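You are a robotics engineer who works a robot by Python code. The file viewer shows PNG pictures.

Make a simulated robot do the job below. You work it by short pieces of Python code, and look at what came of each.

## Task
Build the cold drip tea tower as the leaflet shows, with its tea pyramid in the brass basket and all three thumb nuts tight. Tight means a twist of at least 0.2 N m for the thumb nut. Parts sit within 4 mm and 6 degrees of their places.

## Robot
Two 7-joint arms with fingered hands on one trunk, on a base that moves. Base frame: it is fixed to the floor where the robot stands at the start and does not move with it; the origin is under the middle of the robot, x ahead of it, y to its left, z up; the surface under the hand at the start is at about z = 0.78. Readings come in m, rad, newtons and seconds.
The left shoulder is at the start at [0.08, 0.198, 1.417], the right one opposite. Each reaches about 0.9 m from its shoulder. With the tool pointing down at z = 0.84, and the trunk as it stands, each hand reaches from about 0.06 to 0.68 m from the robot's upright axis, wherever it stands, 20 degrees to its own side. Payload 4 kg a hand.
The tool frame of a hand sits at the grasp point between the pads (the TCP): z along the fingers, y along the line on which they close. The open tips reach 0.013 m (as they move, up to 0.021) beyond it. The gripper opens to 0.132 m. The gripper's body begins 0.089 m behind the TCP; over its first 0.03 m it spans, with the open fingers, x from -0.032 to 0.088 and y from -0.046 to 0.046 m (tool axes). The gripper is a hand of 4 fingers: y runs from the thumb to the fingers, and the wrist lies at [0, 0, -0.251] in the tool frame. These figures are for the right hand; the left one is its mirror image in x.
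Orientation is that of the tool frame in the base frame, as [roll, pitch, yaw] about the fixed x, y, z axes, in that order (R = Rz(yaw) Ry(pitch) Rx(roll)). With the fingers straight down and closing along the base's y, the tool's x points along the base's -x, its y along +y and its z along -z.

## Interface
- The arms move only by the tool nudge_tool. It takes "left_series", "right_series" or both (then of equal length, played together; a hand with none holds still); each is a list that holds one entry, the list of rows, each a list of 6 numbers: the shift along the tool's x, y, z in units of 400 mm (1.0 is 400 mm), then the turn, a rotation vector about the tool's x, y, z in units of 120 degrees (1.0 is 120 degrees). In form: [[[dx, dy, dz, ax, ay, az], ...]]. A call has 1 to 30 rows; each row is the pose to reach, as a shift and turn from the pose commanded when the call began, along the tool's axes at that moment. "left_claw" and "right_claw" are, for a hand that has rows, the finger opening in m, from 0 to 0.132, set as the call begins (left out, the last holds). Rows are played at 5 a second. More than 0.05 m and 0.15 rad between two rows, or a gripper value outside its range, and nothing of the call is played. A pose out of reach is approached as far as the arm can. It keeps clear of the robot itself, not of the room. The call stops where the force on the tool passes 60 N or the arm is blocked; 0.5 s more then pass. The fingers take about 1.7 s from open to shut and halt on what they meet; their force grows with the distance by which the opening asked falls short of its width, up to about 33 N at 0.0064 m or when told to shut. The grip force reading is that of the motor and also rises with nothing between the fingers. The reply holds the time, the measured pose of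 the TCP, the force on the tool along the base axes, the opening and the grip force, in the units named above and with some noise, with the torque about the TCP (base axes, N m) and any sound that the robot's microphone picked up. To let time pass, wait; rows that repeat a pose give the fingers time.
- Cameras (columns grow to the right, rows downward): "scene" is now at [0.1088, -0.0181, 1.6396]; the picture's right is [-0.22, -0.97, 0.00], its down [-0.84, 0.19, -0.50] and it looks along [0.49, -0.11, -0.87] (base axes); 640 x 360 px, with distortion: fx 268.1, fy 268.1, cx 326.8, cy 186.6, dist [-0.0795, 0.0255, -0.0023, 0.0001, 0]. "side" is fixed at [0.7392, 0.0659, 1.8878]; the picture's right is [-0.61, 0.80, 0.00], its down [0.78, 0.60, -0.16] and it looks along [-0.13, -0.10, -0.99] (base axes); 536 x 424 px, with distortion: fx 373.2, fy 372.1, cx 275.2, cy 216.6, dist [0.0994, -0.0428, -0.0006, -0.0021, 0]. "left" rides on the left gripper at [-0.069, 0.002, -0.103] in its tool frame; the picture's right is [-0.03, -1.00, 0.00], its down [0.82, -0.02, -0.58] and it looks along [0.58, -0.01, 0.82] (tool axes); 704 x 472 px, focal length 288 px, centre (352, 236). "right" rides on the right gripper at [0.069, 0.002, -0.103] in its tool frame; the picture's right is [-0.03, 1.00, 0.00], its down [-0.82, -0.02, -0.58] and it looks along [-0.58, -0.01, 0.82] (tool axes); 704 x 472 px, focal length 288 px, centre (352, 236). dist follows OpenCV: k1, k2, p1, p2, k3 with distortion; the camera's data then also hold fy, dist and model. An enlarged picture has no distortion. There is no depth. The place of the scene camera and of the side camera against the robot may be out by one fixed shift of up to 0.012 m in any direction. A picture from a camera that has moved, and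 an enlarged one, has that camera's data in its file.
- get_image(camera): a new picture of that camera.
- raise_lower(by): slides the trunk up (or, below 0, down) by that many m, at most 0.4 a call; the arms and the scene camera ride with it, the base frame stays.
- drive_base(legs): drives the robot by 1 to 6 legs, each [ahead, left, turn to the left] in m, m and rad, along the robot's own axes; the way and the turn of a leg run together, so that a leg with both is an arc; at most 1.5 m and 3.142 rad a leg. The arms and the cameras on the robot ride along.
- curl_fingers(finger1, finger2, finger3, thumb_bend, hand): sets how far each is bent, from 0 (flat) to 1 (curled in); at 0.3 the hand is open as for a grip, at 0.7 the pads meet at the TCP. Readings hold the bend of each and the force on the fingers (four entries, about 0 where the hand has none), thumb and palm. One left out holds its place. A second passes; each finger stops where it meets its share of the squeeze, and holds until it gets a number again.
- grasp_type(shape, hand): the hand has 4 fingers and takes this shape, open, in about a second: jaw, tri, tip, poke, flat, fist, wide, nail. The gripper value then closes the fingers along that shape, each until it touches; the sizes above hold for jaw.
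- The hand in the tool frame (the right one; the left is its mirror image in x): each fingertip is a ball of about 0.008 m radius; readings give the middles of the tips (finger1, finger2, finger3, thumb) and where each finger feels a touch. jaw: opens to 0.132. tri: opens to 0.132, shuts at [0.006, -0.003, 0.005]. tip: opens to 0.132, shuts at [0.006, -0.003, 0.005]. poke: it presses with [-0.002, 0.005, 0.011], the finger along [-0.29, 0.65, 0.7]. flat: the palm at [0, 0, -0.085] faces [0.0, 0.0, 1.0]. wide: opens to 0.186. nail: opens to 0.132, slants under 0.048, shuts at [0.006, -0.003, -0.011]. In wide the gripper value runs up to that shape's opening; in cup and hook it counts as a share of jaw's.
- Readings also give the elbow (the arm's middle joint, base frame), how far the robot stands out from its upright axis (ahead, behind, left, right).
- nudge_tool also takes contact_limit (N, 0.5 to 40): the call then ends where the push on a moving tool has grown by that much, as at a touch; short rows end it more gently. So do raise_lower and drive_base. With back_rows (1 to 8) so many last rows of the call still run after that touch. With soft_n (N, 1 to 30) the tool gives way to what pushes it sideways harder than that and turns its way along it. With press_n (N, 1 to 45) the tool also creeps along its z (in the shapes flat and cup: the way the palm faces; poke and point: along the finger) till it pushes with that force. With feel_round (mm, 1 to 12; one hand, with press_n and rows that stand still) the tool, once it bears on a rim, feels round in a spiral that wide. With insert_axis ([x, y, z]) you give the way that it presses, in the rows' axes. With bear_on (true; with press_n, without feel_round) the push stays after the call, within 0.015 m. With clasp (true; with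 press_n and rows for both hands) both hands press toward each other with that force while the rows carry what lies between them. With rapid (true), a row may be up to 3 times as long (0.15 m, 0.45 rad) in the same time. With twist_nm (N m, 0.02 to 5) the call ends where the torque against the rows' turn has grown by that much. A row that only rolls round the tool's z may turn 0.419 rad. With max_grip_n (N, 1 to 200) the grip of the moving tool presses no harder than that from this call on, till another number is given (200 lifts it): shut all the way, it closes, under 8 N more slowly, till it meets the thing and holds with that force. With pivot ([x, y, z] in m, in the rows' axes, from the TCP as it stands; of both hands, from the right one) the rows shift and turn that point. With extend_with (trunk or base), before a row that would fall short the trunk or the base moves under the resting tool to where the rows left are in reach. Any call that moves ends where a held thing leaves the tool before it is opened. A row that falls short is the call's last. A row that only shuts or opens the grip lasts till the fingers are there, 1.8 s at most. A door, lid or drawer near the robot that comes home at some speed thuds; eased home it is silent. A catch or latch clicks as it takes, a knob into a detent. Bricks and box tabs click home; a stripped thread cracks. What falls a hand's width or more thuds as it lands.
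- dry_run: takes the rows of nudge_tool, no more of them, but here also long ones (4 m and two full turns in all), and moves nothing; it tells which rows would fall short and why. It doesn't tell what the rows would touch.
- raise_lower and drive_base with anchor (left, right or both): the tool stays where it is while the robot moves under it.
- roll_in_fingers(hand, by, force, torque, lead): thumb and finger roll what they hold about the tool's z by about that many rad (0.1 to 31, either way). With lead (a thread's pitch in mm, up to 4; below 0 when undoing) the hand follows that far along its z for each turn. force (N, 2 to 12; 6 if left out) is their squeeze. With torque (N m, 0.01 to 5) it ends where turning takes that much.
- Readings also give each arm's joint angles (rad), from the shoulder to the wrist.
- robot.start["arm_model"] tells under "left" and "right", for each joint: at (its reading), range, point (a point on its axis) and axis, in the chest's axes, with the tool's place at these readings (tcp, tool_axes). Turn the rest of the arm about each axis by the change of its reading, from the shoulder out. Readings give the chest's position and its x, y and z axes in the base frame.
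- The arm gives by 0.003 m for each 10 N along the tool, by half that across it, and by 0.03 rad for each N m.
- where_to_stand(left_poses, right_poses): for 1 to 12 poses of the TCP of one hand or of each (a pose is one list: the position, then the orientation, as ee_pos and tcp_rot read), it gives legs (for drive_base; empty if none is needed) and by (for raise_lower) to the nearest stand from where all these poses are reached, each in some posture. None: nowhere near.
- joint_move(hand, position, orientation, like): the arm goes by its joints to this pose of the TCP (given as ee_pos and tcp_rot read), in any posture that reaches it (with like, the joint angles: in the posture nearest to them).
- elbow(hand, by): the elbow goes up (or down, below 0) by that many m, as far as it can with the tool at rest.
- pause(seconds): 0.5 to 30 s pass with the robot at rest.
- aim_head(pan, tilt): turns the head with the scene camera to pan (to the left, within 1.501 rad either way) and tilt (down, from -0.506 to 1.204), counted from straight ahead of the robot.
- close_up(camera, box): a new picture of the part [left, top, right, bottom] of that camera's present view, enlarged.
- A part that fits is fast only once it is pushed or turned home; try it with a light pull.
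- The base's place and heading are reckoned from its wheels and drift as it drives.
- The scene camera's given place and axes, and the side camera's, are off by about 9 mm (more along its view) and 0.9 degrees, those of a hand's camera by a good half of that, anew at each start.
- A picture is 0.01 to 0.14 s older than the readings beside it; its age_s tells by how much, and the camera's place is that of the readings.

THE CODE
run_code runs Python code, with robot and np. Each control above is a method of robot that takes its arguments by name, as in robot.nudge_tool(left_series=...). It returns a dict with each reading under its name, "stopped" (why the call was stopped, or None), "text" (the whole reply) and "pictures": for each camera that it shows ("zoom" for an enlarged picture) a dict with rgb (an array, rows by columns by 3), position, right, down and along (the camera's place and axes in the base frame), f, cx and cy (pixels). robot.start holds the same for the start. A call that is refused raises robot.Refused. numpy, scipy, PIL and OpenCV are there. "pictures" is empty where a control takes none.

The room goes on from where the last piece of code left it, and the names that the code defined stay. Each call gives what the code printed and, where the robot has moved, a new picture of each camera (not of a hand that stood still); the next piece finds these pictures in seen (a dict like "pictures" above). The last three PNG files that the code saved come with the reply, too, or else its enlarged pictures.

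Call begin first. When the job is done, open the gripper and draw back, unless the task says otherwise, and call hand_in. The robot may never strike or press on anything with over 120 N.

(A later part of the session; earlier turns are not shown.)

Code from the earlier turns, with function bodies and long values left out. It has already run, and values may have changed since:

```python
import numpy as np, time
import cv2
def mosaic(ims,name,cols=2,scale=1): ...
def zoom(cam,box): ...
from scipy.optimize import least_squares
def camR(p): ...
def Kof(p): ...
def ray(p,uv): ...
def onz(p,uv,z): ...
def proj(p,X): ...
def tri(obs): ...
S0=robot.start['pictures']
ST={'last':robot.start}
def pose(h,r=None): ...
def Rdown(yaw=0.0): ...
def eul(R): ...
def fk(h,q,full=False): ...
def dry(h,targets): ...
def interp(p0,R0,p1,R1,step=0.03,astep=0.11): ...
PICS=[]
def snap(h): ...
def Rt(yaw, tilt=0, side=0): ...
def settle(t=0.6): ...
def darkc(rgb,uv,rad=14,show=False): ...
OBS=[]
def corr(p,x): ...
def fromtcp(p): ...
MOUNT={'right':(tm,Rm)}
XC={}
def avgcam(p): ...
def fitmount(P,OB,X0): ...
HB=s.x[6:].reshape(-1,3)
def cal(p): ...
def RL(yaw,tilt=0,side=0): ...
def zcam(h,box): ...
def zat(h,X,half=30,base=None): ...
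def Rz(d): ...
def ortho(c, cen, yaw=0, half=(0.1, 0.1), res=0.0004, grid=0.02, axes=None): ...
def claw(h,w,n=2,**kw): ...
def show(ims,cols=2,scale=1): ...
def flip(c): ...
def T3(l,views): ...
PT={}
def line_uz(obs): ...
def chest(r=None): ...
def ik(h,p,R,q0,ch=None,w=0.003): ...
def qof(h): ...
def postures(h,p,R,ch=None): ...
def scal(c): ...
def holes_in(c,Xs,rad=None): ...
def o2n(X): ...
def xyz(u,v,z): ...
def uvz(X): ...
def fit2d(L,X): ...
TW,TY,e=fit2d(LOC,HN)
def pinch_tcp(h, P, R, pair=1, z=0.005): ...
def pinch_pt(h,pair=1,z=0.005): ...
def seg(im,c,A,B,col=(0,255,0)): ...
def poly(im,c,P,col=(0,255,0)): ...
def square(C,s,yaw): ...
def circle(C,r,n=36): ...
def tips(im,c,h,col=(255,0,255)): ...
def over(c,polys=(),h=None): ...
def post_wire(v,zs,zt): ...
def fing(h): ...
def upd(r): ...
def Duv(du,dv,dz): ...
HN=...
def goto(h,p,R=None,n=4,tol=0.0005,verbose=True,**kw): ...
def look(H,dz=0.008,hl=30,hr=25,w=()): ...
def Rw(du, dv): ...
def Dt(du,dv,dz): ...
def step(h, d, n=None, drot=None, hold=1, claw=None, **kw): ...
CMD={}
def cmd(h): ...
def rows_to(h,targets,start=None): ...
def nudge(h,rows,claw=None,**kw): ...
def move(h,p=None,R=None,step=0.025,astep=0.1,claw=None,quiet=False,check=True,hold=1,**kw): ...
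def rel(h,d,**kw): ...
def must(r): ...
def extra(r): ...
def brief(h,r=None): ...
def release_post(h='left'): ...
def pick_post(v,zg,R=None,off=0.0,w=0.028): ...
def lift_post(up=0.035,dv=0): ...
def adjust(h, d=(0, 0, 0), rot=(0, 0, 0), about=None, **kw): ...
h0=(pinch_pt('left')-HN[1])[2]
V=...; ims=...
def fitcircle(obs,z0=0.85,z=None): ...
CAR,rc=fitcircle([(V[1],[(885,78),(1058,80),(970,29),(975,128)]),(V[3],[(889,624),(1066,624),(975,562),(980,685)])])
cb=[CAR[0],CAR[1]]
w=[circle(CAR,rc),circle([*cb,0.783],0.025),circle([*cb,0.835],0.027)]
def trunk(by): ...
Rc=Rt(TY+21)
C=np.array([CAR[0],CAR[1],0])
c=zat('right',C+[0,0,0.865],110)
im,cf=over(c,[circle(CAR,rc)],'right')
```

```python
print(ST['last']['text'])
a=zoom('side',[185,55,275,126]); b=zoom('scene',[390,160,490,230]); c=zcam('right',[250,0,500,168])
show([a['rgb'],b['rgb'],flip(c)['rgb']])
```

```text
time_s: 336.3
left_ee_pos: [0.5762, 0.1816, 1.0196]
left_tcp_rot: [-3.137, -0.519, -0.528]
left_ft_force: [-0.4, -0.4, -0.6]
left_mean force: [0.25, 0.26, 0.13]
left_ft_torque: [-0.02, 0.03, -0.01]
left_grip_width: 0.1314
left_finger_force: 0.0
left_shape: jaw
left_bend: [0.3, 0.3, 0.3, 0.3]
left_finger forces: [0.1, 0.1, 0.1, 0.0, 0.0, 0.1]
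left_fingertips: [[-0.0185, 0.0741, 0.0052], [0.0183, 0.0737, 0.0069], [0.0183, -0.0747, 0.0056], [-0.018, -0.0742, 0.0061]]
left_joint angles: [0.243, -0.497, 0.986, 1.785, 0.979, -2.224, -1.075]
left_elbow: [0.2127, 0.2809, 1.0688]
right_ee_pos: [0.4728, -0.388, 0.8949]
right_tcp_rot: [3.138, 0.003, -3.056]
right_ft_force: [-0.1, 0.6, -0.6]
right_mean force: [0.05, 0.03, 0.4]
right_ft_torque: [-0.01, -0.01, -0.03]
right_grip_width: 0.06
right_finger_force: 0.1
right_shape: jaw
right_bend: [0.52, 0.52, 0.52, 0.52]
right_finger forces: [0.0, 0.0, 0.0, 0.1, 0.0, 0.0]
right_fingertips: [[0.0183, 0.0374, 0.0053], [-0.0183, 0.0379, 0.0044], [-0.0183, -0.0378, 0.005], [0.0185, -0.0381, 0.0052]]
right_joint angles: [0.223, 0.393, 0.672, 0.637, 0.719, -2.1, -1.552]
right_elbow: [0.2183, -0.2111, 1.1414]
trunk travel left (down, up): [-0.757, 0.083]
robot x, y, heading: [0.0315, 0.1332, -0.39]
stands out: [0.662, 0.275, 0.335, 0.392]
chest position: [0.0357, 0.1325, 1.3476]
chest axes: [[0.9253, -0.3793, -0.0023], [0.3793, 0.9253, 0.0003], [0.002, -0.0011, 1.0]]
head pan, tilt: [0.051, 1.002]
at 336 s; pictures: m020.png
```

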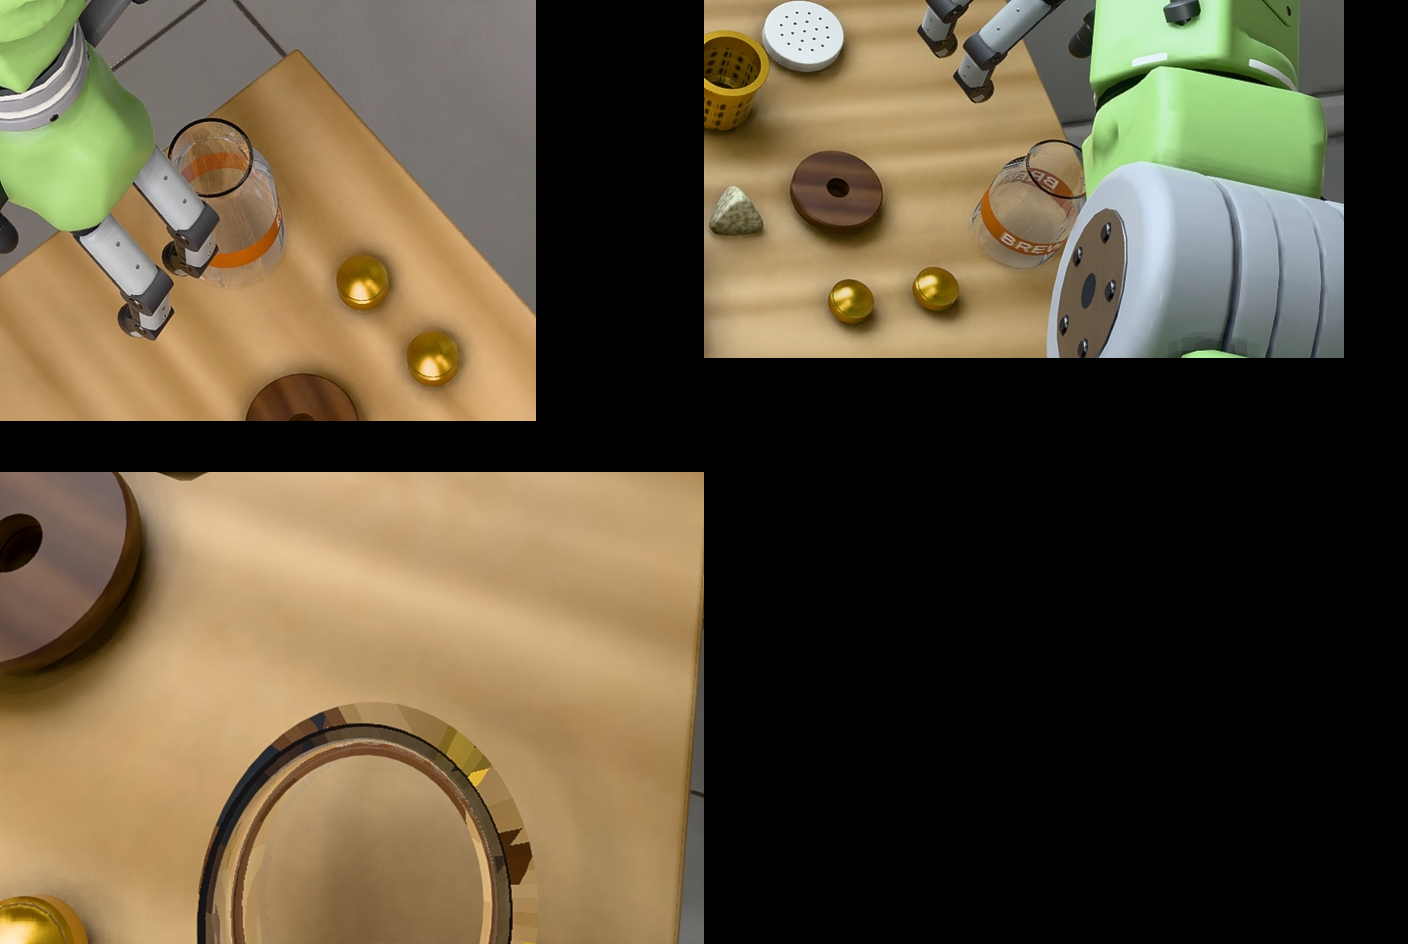

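```python
move('right',C+[0,0,0.95],Rc,step=0.015)
V=[]
for P,R in ((xyz(0.47,-0.29,0.95),Rt(TY+21)),(xyz(0.45,-0.26,0.94),Rt(-70,0))):
    move('right',P,R); settle(); b=cal(snap('right')); V.append(flip(zat('right',xyz(0.465,-0.29,0.835),80,b)))
s1=snap('side')['rgb']; d=np.abs(s1.astype(int)-S0['side']['rgb']).sum(2)
show([v['rgb'] for v in V]+[s1,np.repeat(np.clip(d,0,255).astype(np.uint8)[...,None],3,2)])
```

```text
r uvz [ 0.5447 -0.277   0.9484] rpy [ 179.9    0.2 -175.1] F [0.6, 0.0, -0.4] T [0.0, -0.02, 0.05] w 0.06 g 0.1 
r uvz [ 0.4687 -0.2913  0.9491] rpy [ 179.8    0.2 -175.1] F [-0.1, -1.3, -0.7] T [-0.02, 0.0, 0.0] w 0.06 g 0.0 
r uvz [ 0.4501 -0.258   0.941 ] rpy [-179.9    0.1  110. ] F [0.5, 0.8, -0.7] T [0.0, -0.01, -0.03] w 0.06 g 0.0
at 343 s; pictures: scene, right, side, m021.png
```

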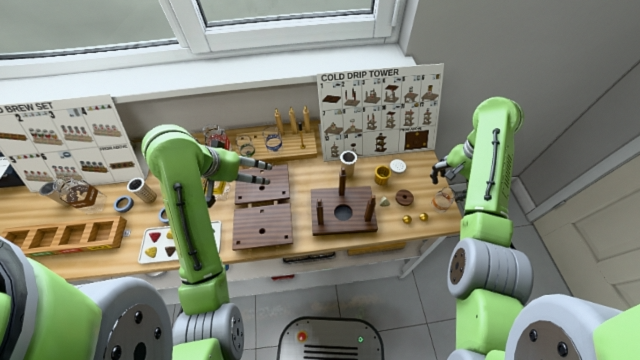

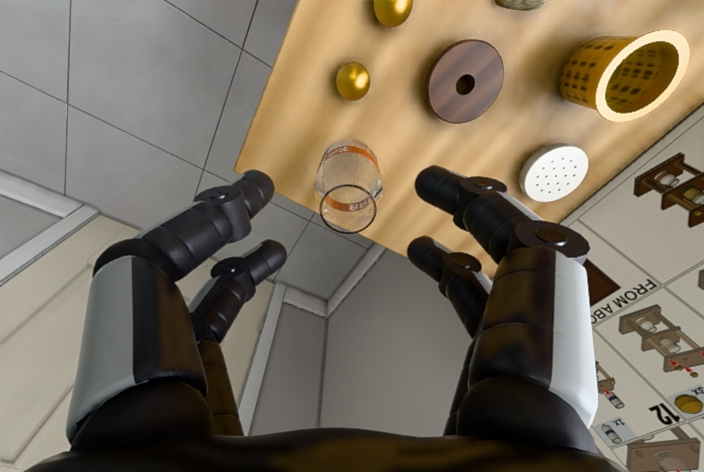

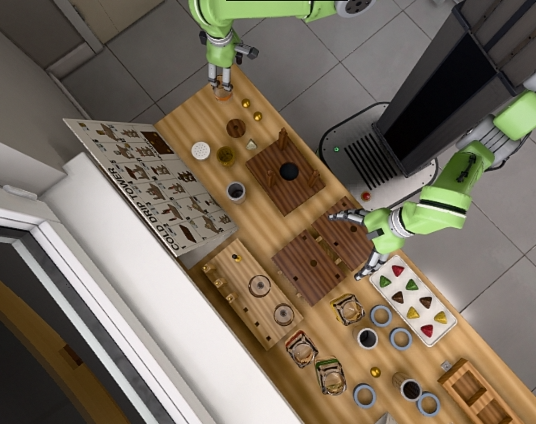

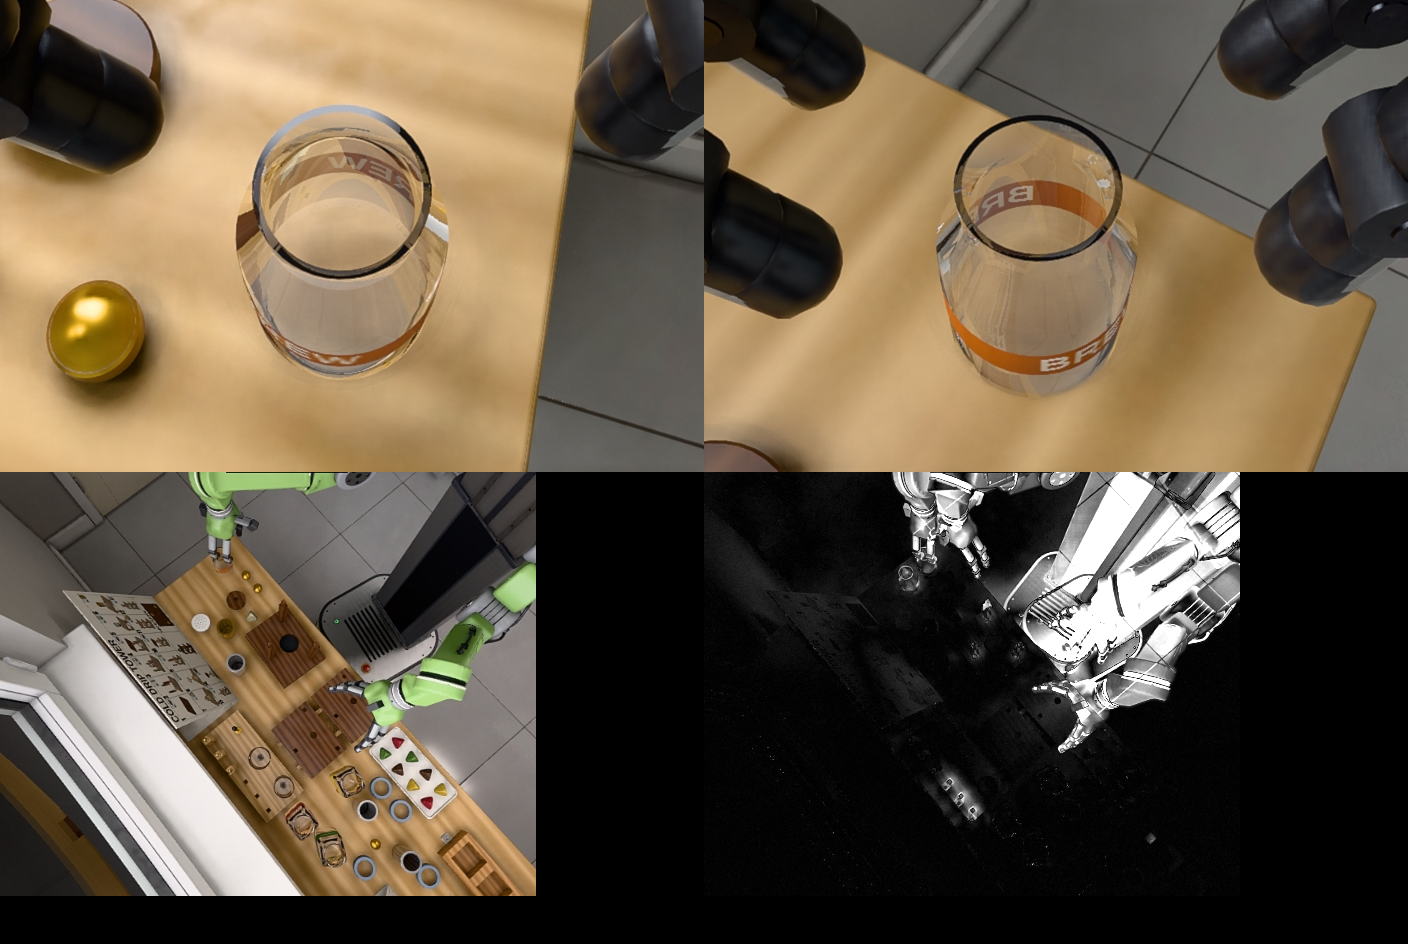

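```python
CAR,rc=fitcircle([(V[0],[(252,190),(432,195),(342,105),(342,279)]),(V[1],[(954,185),(1123,188),(1040,114),(1040,261)])])
C=np.array([CAR[0],CAR[1],0])
move('right',C+[0,0,0.94],Rc,claw=0.056)
must(move('right',C+[0,0,0.89],Rc,step=0.012,contact_limit=4)); settle()
c=zat('right',C+[0,0,0.865],110); im,cf=over(c,[circle(CAR,rc)],'right'); show([im],1)
```

```text
circle uvz [ 0.4681 -0.2872  0.8632] r 0.0213 rms mm 0.73
r uvz [ 0.4691 -0.2874  0.9401] rpy [-179.8   -0.1 -175. ] F [0.1, 0.0, 0.3] T [0.01, -0.03, -0.01] w 0.0551 g 0.0 
r uvz [ 0.4664 -0.2869  0.8902] rpy [-179.9   -0.2 -175.1] F [-0.1, 0.5, -0.1] T [-0.02, -0.01, -0.02] w 0.0551 g 0.2
at 350 s; pictures: scene, right, side, m022.png
```

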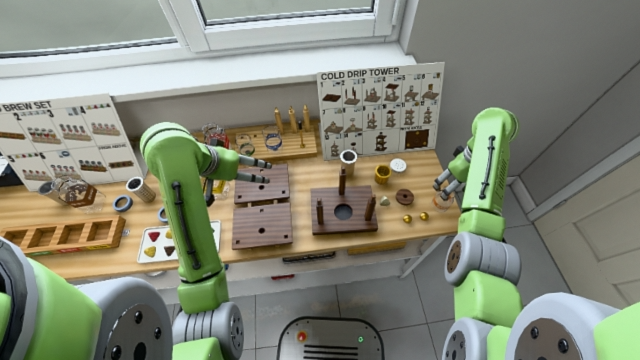

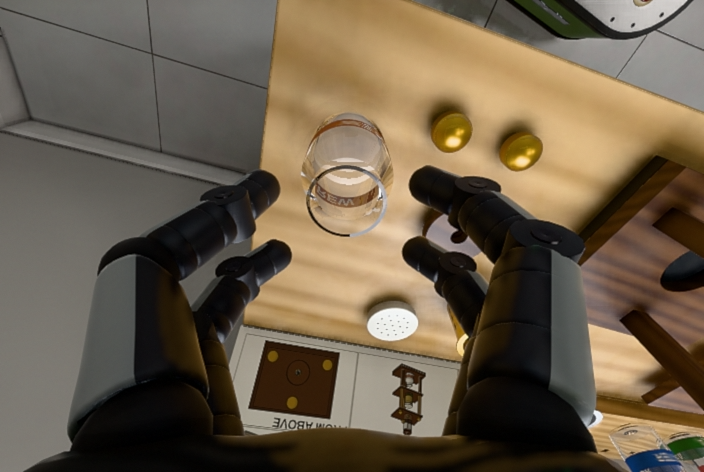

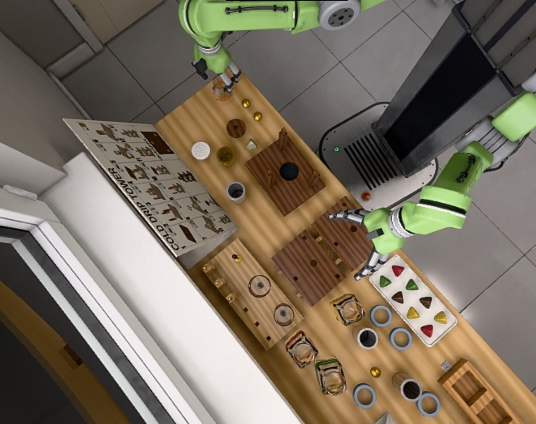

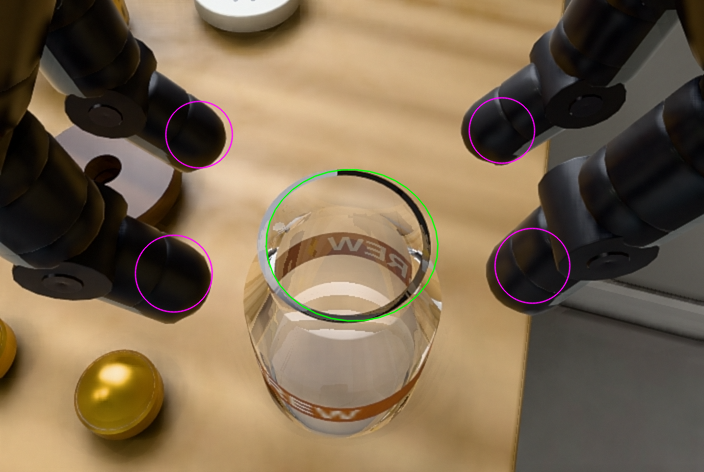

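```python
def rigid(c):
    h=c['hand']; q=dict(c); p,R=cmd(h); t_,R_=MOUNT[h]
    q['position']=p+R@t_; q['right'],q['down'],q['along']=(R@R_).T; q['tcp'],q['R']=p,R
    return corr(q,XC[h])
def rz(h,X=None,half=None):
    # picture (or enlargement about X) with the camera tied to the commanded hand pose, upright
    b=dict(robot.get_image(camera=h)['pictures'][h]) if X is None else {'rgb':np.zeros((472,704,3),np.uint8),'f':287.7,'cx':352.,'cy':236.}
    b['hand']=h; b=rigid(b)
    if X is None: return flip(b)
    u,v=proj(b,X); hw=half*704/472; u=np.clip(u,hw,704-hw); v=np.clip(v,half,472-half)
    q=dict(zoom(h,[round(u-hw),round(v-half),round(u+hw),round(v+half)])); q['hand']=h; return flip(rigid(q))
def draw(c,polys=(),h=None):
    im=c['rgb'].copy()
    for P in polys: poly(im,c,P)
    if h:
        p,R=cmd(h)
        for t_ in ST['last'][h+'_fingertips']:
            X=p+R@np.array(t_); uv=proj(c,X); d=np.linalg.norm(X-c['position'])
            cv2.circle(im,tuple(np.round(uv*16).astype(int).tolist()),int(16*c['f']*0.008/d),(255,0,255),1,cv2.LINE_AA,4)
    return im
c=rz('right',C+[0,0,0.865],110); ims=[draw(c,[circle(CAR,rc)],'right')]
C=C+Rc[:,1]*0.001
must(move('right',C+[0,0,0.8615],Rc,step=0.006,contact_limit=4))
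claw('right',0.015,5,max_grip_n=12); fing('right'); brief('right')
c=rz('right',C+[0,0,0.865],110); ims.append(draw(c,[circle(C+[0,0,0.865],rc)],'right')); show(ims)
```

```text
r uvz [ 0.4686 -0.2869  0.8615] rpy [-179.9   -0.1 -175.1] F [-0.3, 0.2, 0.3] T [-0.03, 0.01, 0.0] w 0.0551 g 0.0 
   w 0.0229 g 8.0 ff [6.0, 5.7, 5.2, 0.1, 5.3, 0.0] tips [[0.0182, 0.0184, 0.0037], [-0.0175, 0.0173, 0.0046], [-0.0182, -0.0164, 0.0041], [0.02, -0.017, 0.005]] [('right_touch', [[0.0144, 0.0137, 0.0061], [-0.0138, 0.0152, 0.0077], [-0.014, -0.0133, 0.0063], [0.0145, -0.0134, 0.0044]])]
r uvz [ 0.4684 -0.2867  0.8613] rpy [-179.9   -0.1 -175.1] F [0.3, -0.5, -0.1] T [0.0, -0.03, 0.04] w 0.0229 g 8.0
at 353 s; pictures: scene, right, side, m023.png
```

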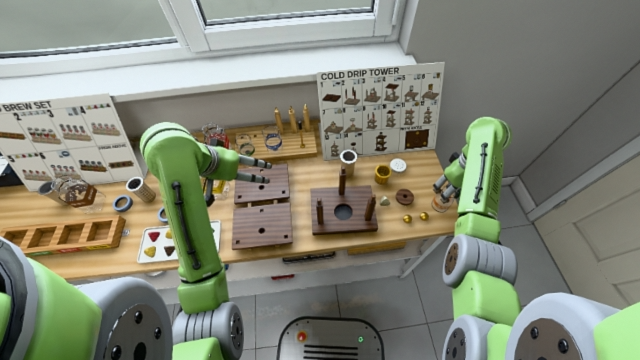

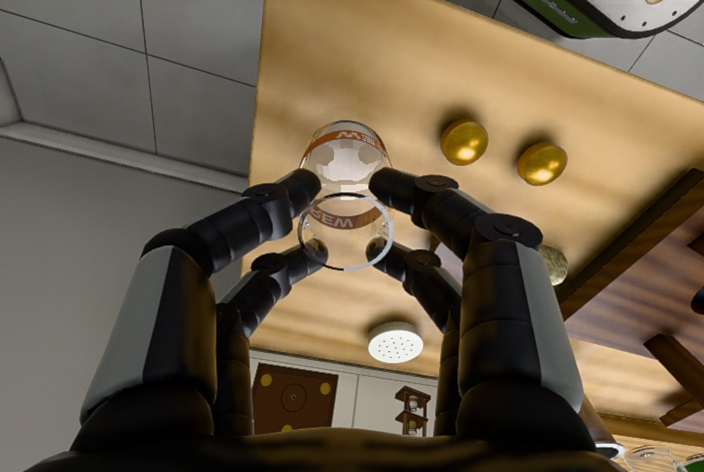

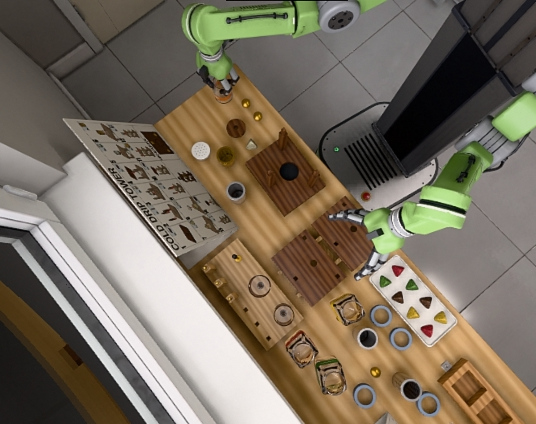

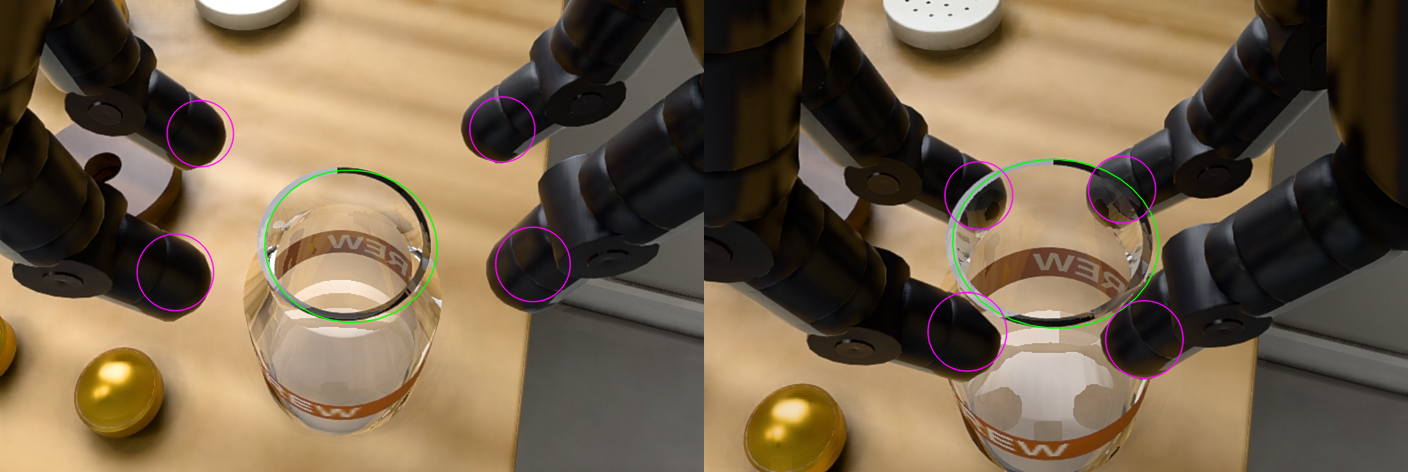

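```python
cc=rz('right',C+[0,0,0.865],110); p_,R_=cmd('right'); Xt=p_+R_@np.array([0,0,0.005]); tgt=proj(cc,Xt)+np.array([-4,3]); 
raw=dict(cc); t_,Rm_=MOUNT['right']; raw['position']=p_+R_@t_; raw['right'],raw['down'],raw['along']=(R_@Rm_).T; raw['cx']=703-cc['cx']; raw['cy']=471-cc['cy']; tgt=np.array([703,471])-tgt
PP=[avgcam(p) for p in PICS[:10]]
def res(x):
    X=x[6:].reshape(-1,3); Cc=[corr(p,x) for p in PP]
    return np.concatenate([proj(Cc[i],X[j])-c for i,j,c in OBS]+[1.0*(proj(corr(raw,x),Xt)-tgt)])
s=least_squares(res,np.r_[XC['right'],HB.ravel()],x_scale=0.001); print(XC['right'],s.x,np.sqrt(np.mean(s.fun**2))); XC['right']=s.x[:6]
claw('right',0.008,3,max_grip_n=14); fing('right')
move('left',xyz(0.49,0.27,0.98),RL(-70,30)); move('left',xyz(0.485,0.235,0.93),RL(-104,28))
must(rel('right',[0,0,0.02],step=0.005)); move('right',C+[0,0,1.045],Rc); fing('right')
T0=TW*[1,1,0]
move('right',T0+[0,0,1.045],Rc); must(move('right',T0+[0,0,0.96],Rc,step=0.012)); settle()
ims=[draw(rz('right',T0+[0,0,0.87],130),[circle(TW,0.029)]),draw(rz('left',T0+[0,0,0.89],110),[circle(TW,0.029)])]; show(ims)
```

```text
[ 0.0034 -0.002  -0.0062 -0.0054  0.0017 -0.003 ] [ 0.002  -0.0009 -0.0057 -0.002   0.0061 -0.0011  0.4222 -0.1326  0.8076  0.4622  0.0056  0.8076  0.5345 -0.09    0.8077] 0.3828882443234967
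   w 0.0236 g 9.4 ff [7.5, 7.1, 6.9, 0.0, 6.6, 0.0] tips [[0.0182, 0.0184, 0.0037], [-0.0184, 0.0171, 0.0035], [-0.0187, -0.0177, 0.0032], [0.0196, -0.0163, 0.0037]] [('right_touch', [[0.0144, 0.015, 0.0065], [-0.0142, 0.014, 0.007], [-0.0145, -0.0137, 0.0072], [0.0148, -0.0131, 0.004]])]
l uvz [0.4896 0.2721 0.9795] rpy [-179.7  -30.5  -70. ] F [-0.2, -0.2, -0.8] T [-0.01, -0.01, -0.02] w 0.1314 g 0.1 
l uvz [0.4834 0.2345 0.93  ] rpy [ 179.7  -28.  -103.9] F [-1.5, -0.5, 0.2] T [0.01, -0.01, 0.02] w 0.1314 g 0.1 
r uvz [ 0.4681 -0.2868  0.8812] rpy [-179.9   -0.1 -175.1] F [0.4, 0.3, -1.6] T [-0.06, 0.01, 0.0] w 0.0222 g 13.8 
r uvz [ 0.4669 -0.2877  1.0453] rpy [-179.9   -0.1 -175.1] F [0.5, -0.6, -0.9] T [0.02, -0.02, -0.01] w 0.0221 g 13.8 
   w 0.0221 g 13.8 ff [13.0, 11.8, 12.7, 0.1, 12.3, 0.0] tips [[0.0182, 0.0184, 0.0037], [-0.0184, 0.0171, 0.0035], [-0.0174, -0.0173, 0.0036], [0.018, -0.0165, 0.0043]] [('right_touch', [[0.0143, 0.0151, 0.0097], [-0.0148, 0.0133, 0.0063], [-0.0136, -0.0141, 0.0088], [0.0149, -0.0127, 0.0037]])]
r uvz [0.4717 0.0382 1.0441] rpy [ 180.    -0.1 -175. ] F [-0.2, -0.3, -0.6] T [0.01, -0.03, 0.01] w 0.0222 g 13.7 
r uvz [0.4721 0.0372 0.9602] rpy [ 180.    -0.1 -175. ] F [0.5, 0.4, -1.5] T [0.01, -0.02, 0.0] w 0.0221 g 13.9
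at 367 s; pictures: scene, right, left, side, m024.png
```

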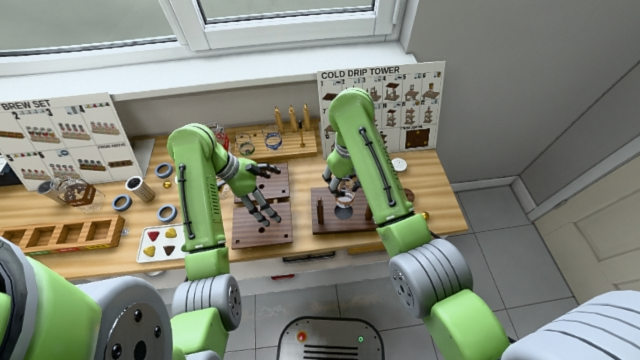

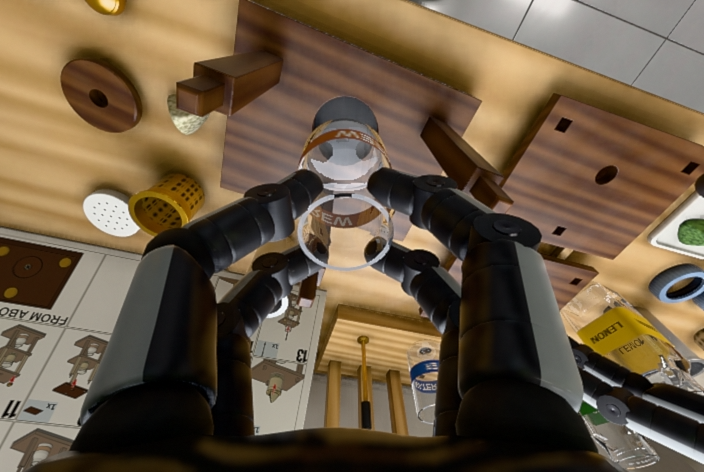

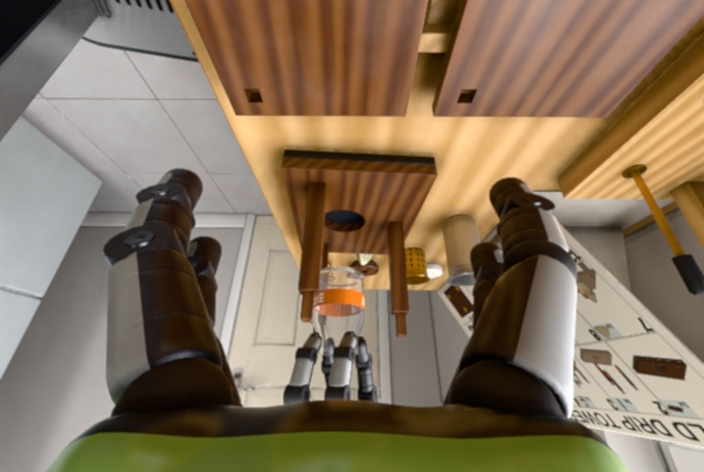

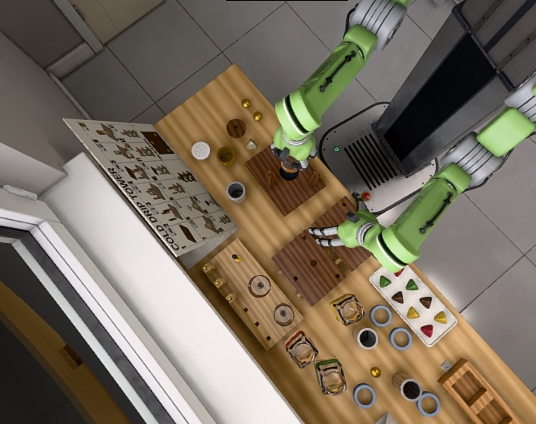

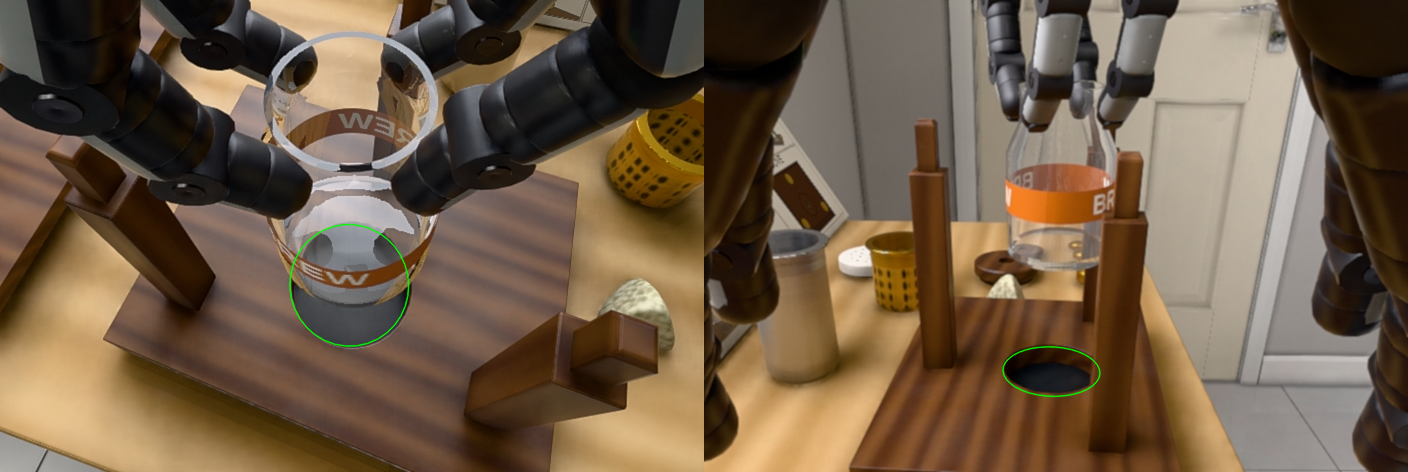

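```python
must(move('right',T0+[0,0,0.8915],Rc,step=0.008,contact_limit=3)); settle()
p,R=cmd('right'); w=[circle(TW,0.029),circle(p-[0,0,0.0805],0.028)]
ims=[draw(rz('right',T0+[0,0,0.81],60),w[:1]),draw(rz('left',T0+[0,0,0.82],40),w[:1]),rz('left',T0+[0,0,0.9],110)['rgb'],zoom('scene',[315,180,375,235])['rgb']]; show(ims)
```

```text
r uvz [0.4722 0.0343 0.8907] rpy [ 180.    -0.1 -175. ] F [-0.1, 0.1, -1.0] T [0.02, 0.04, -0.01] w 0.0221 g 14.1
at 371 s; pictures: scene, right, side, m025.png
```

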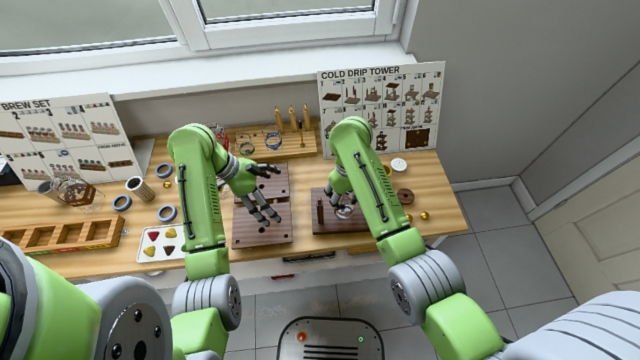

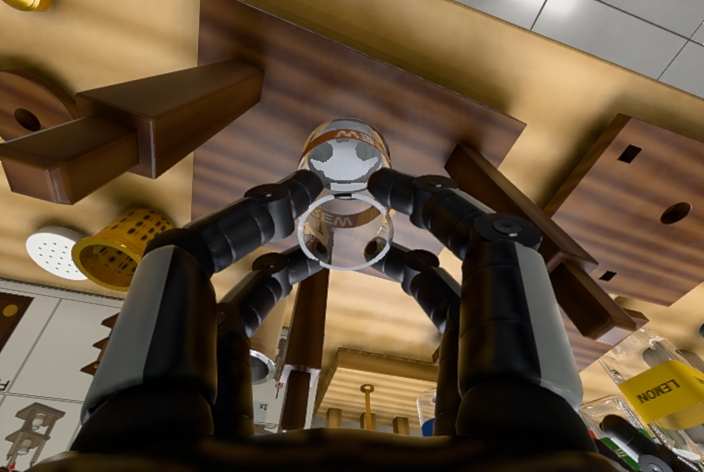

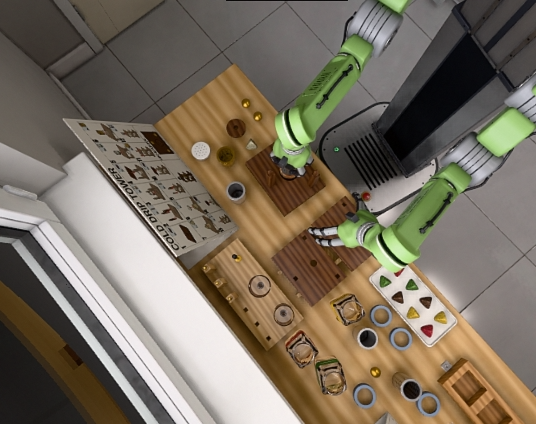

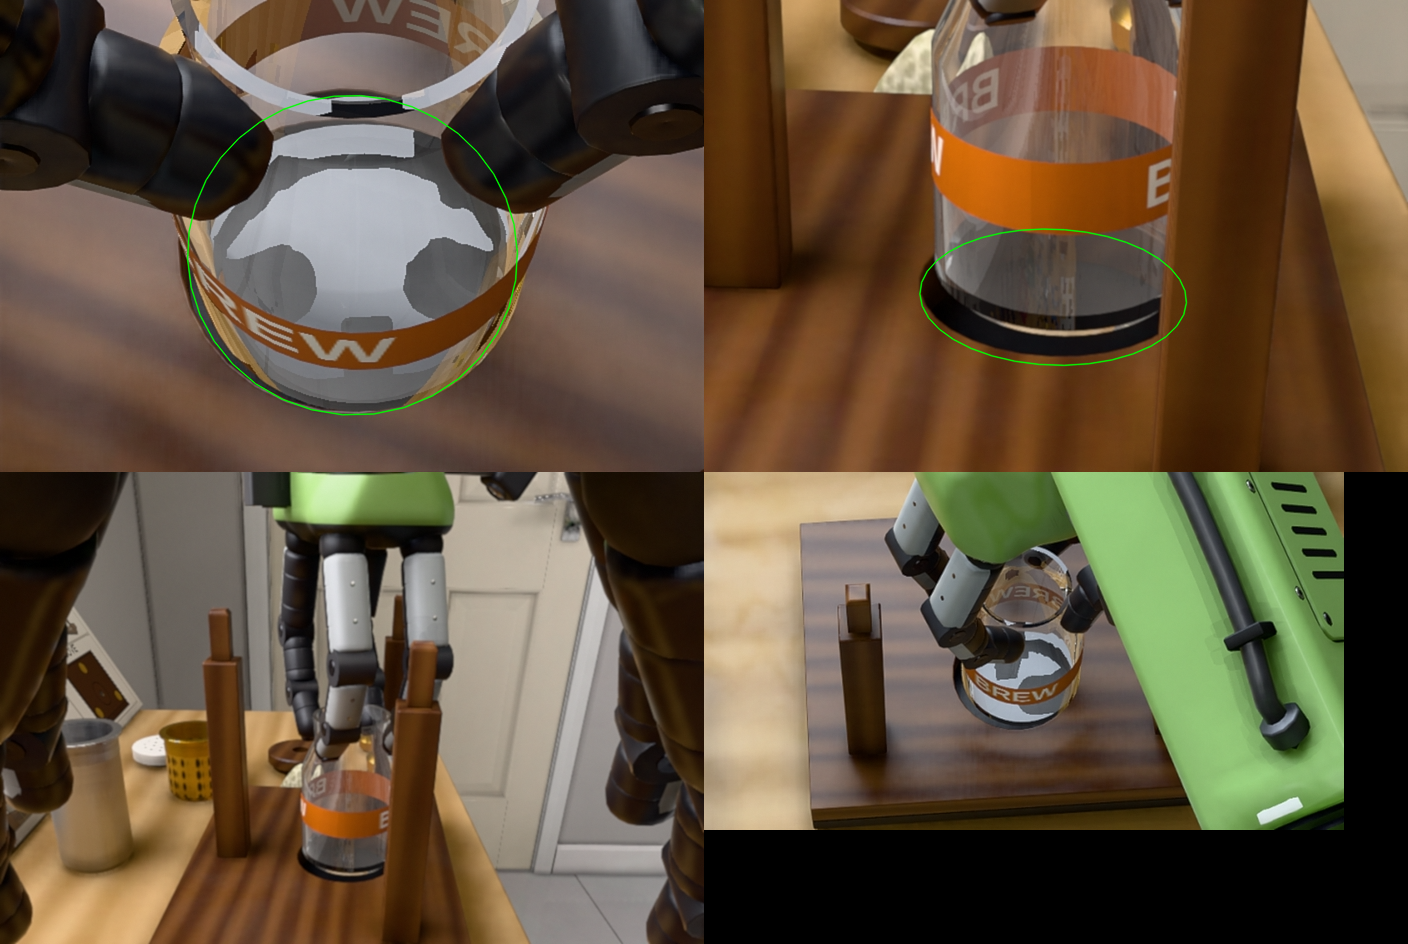

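```python
adjust('right',(1.8,2.6,-1.5)); settle()
ims=[rz('right',T0+[0,0,0.81],50)['rgb'],rz('left',T0+[0,0,0.815],32)['rgb'],zoom('scene',[325,195,365,228])['rgb']]; show(ims)
```

```text
r uvz [0.4739 0.0379 0.8885] rpy [ 180.    -0.1 -175. ] F [0.0, -0.2, -0.8] T [0.02, 0.02, 0.0] w 0.022 g 13.6
at 373 s; pictures: scene, side, m026.png
```

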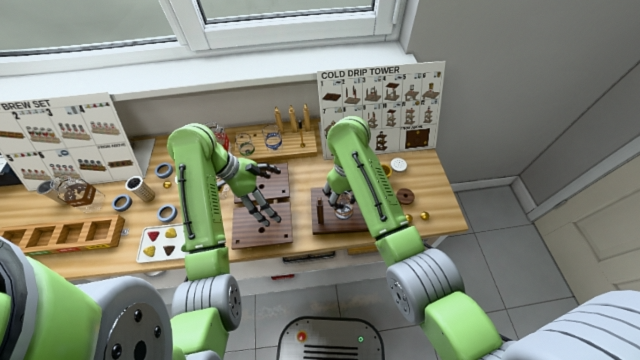

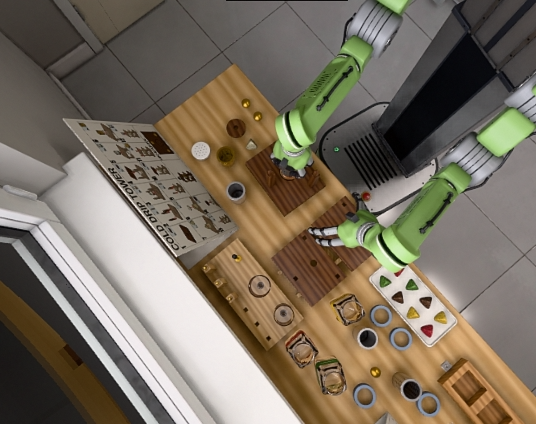

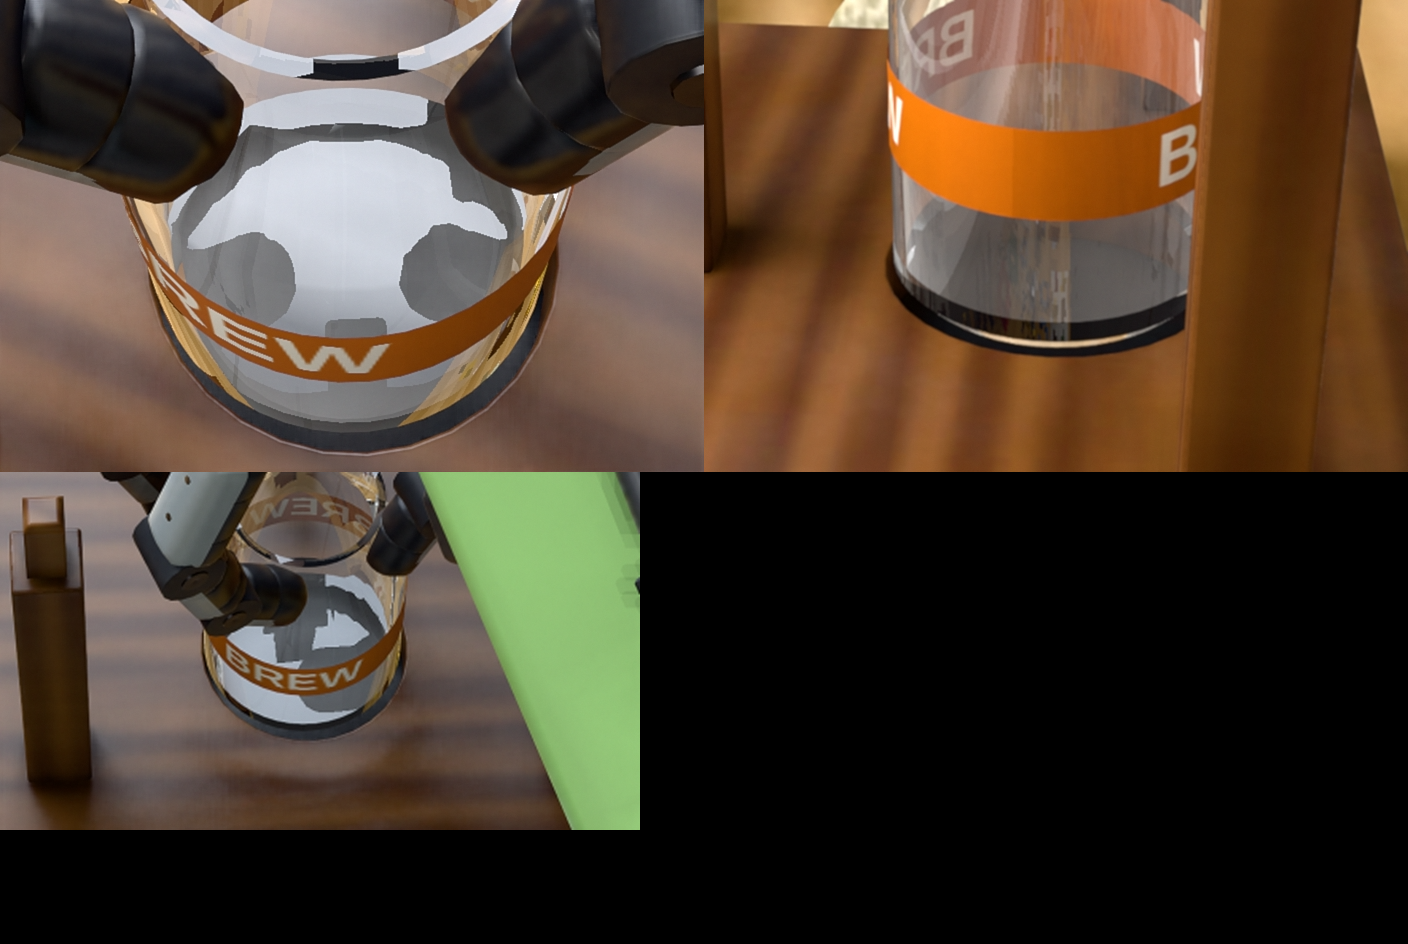

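```python
adjust('right',(0,-0.6,0))
r=rel('right',[0,0,-0.022],step=0.0015,contact_limit=4); z=pose('right')[0][2]; print('foot z',z-0.0805)
ims=[rz('left',T0+[0,0,0.83],50)['rgb']]
if z<0.881:
    claw('right',0.040,6); brief('right'); must(rel('right',[0,0,0.04],step=0.006,contact_limit=3)); rel('right',[0,0,0.11],step=0.015)
    ims+=[rz('left',T0+[0,0,0.86],80)['rgb'],rz('right')['rgb']]
show(ims)
```

```text
r uvz [0.4751 0.0368 0.8895] rpy [ 180.    -0.1 -175. ] F [-0.3, -0.3, 0.1] T [-0.03, 0.0, 0.01] w 0.0221 g 14.2 
r uvz [0.4751 0.0354 0.8752] rpy [ 179.9   -0.1 -175. ] F [-0.4, -0.5, -0.2] T [0.02, -0.03, 0.02] w 0.0221 g 14.2 STOP stopped in row 12 (right hand): the force on the tool changed by as much as
foot z 0.7947
r uvz [0.4749 0.0349 0.8748] rpy [ 180.    -0.1 -175. ] F [0.4, 0.5, -0.3] T [-0.02, 0.01, 0.05] w 0.0408 g 0.0 
r uvz [0.4751 0.0379 0.9162] rpy [ 180.    -0.1 -175. ] F [-0.3, 0.1, -0.7] T [0.03, -0.03, 0.0] w 0.0406 g 0.0 
r uvz [0.4766 0.0367 1.0253] rpy [ 180.    -0.1 -175. ] F [0.7, -0.3, 0.1] T [0.0, 0.0, 0.01] w 0.0406 g 0.2
at 384 s; pictures: scene, right, side, m027.png
```

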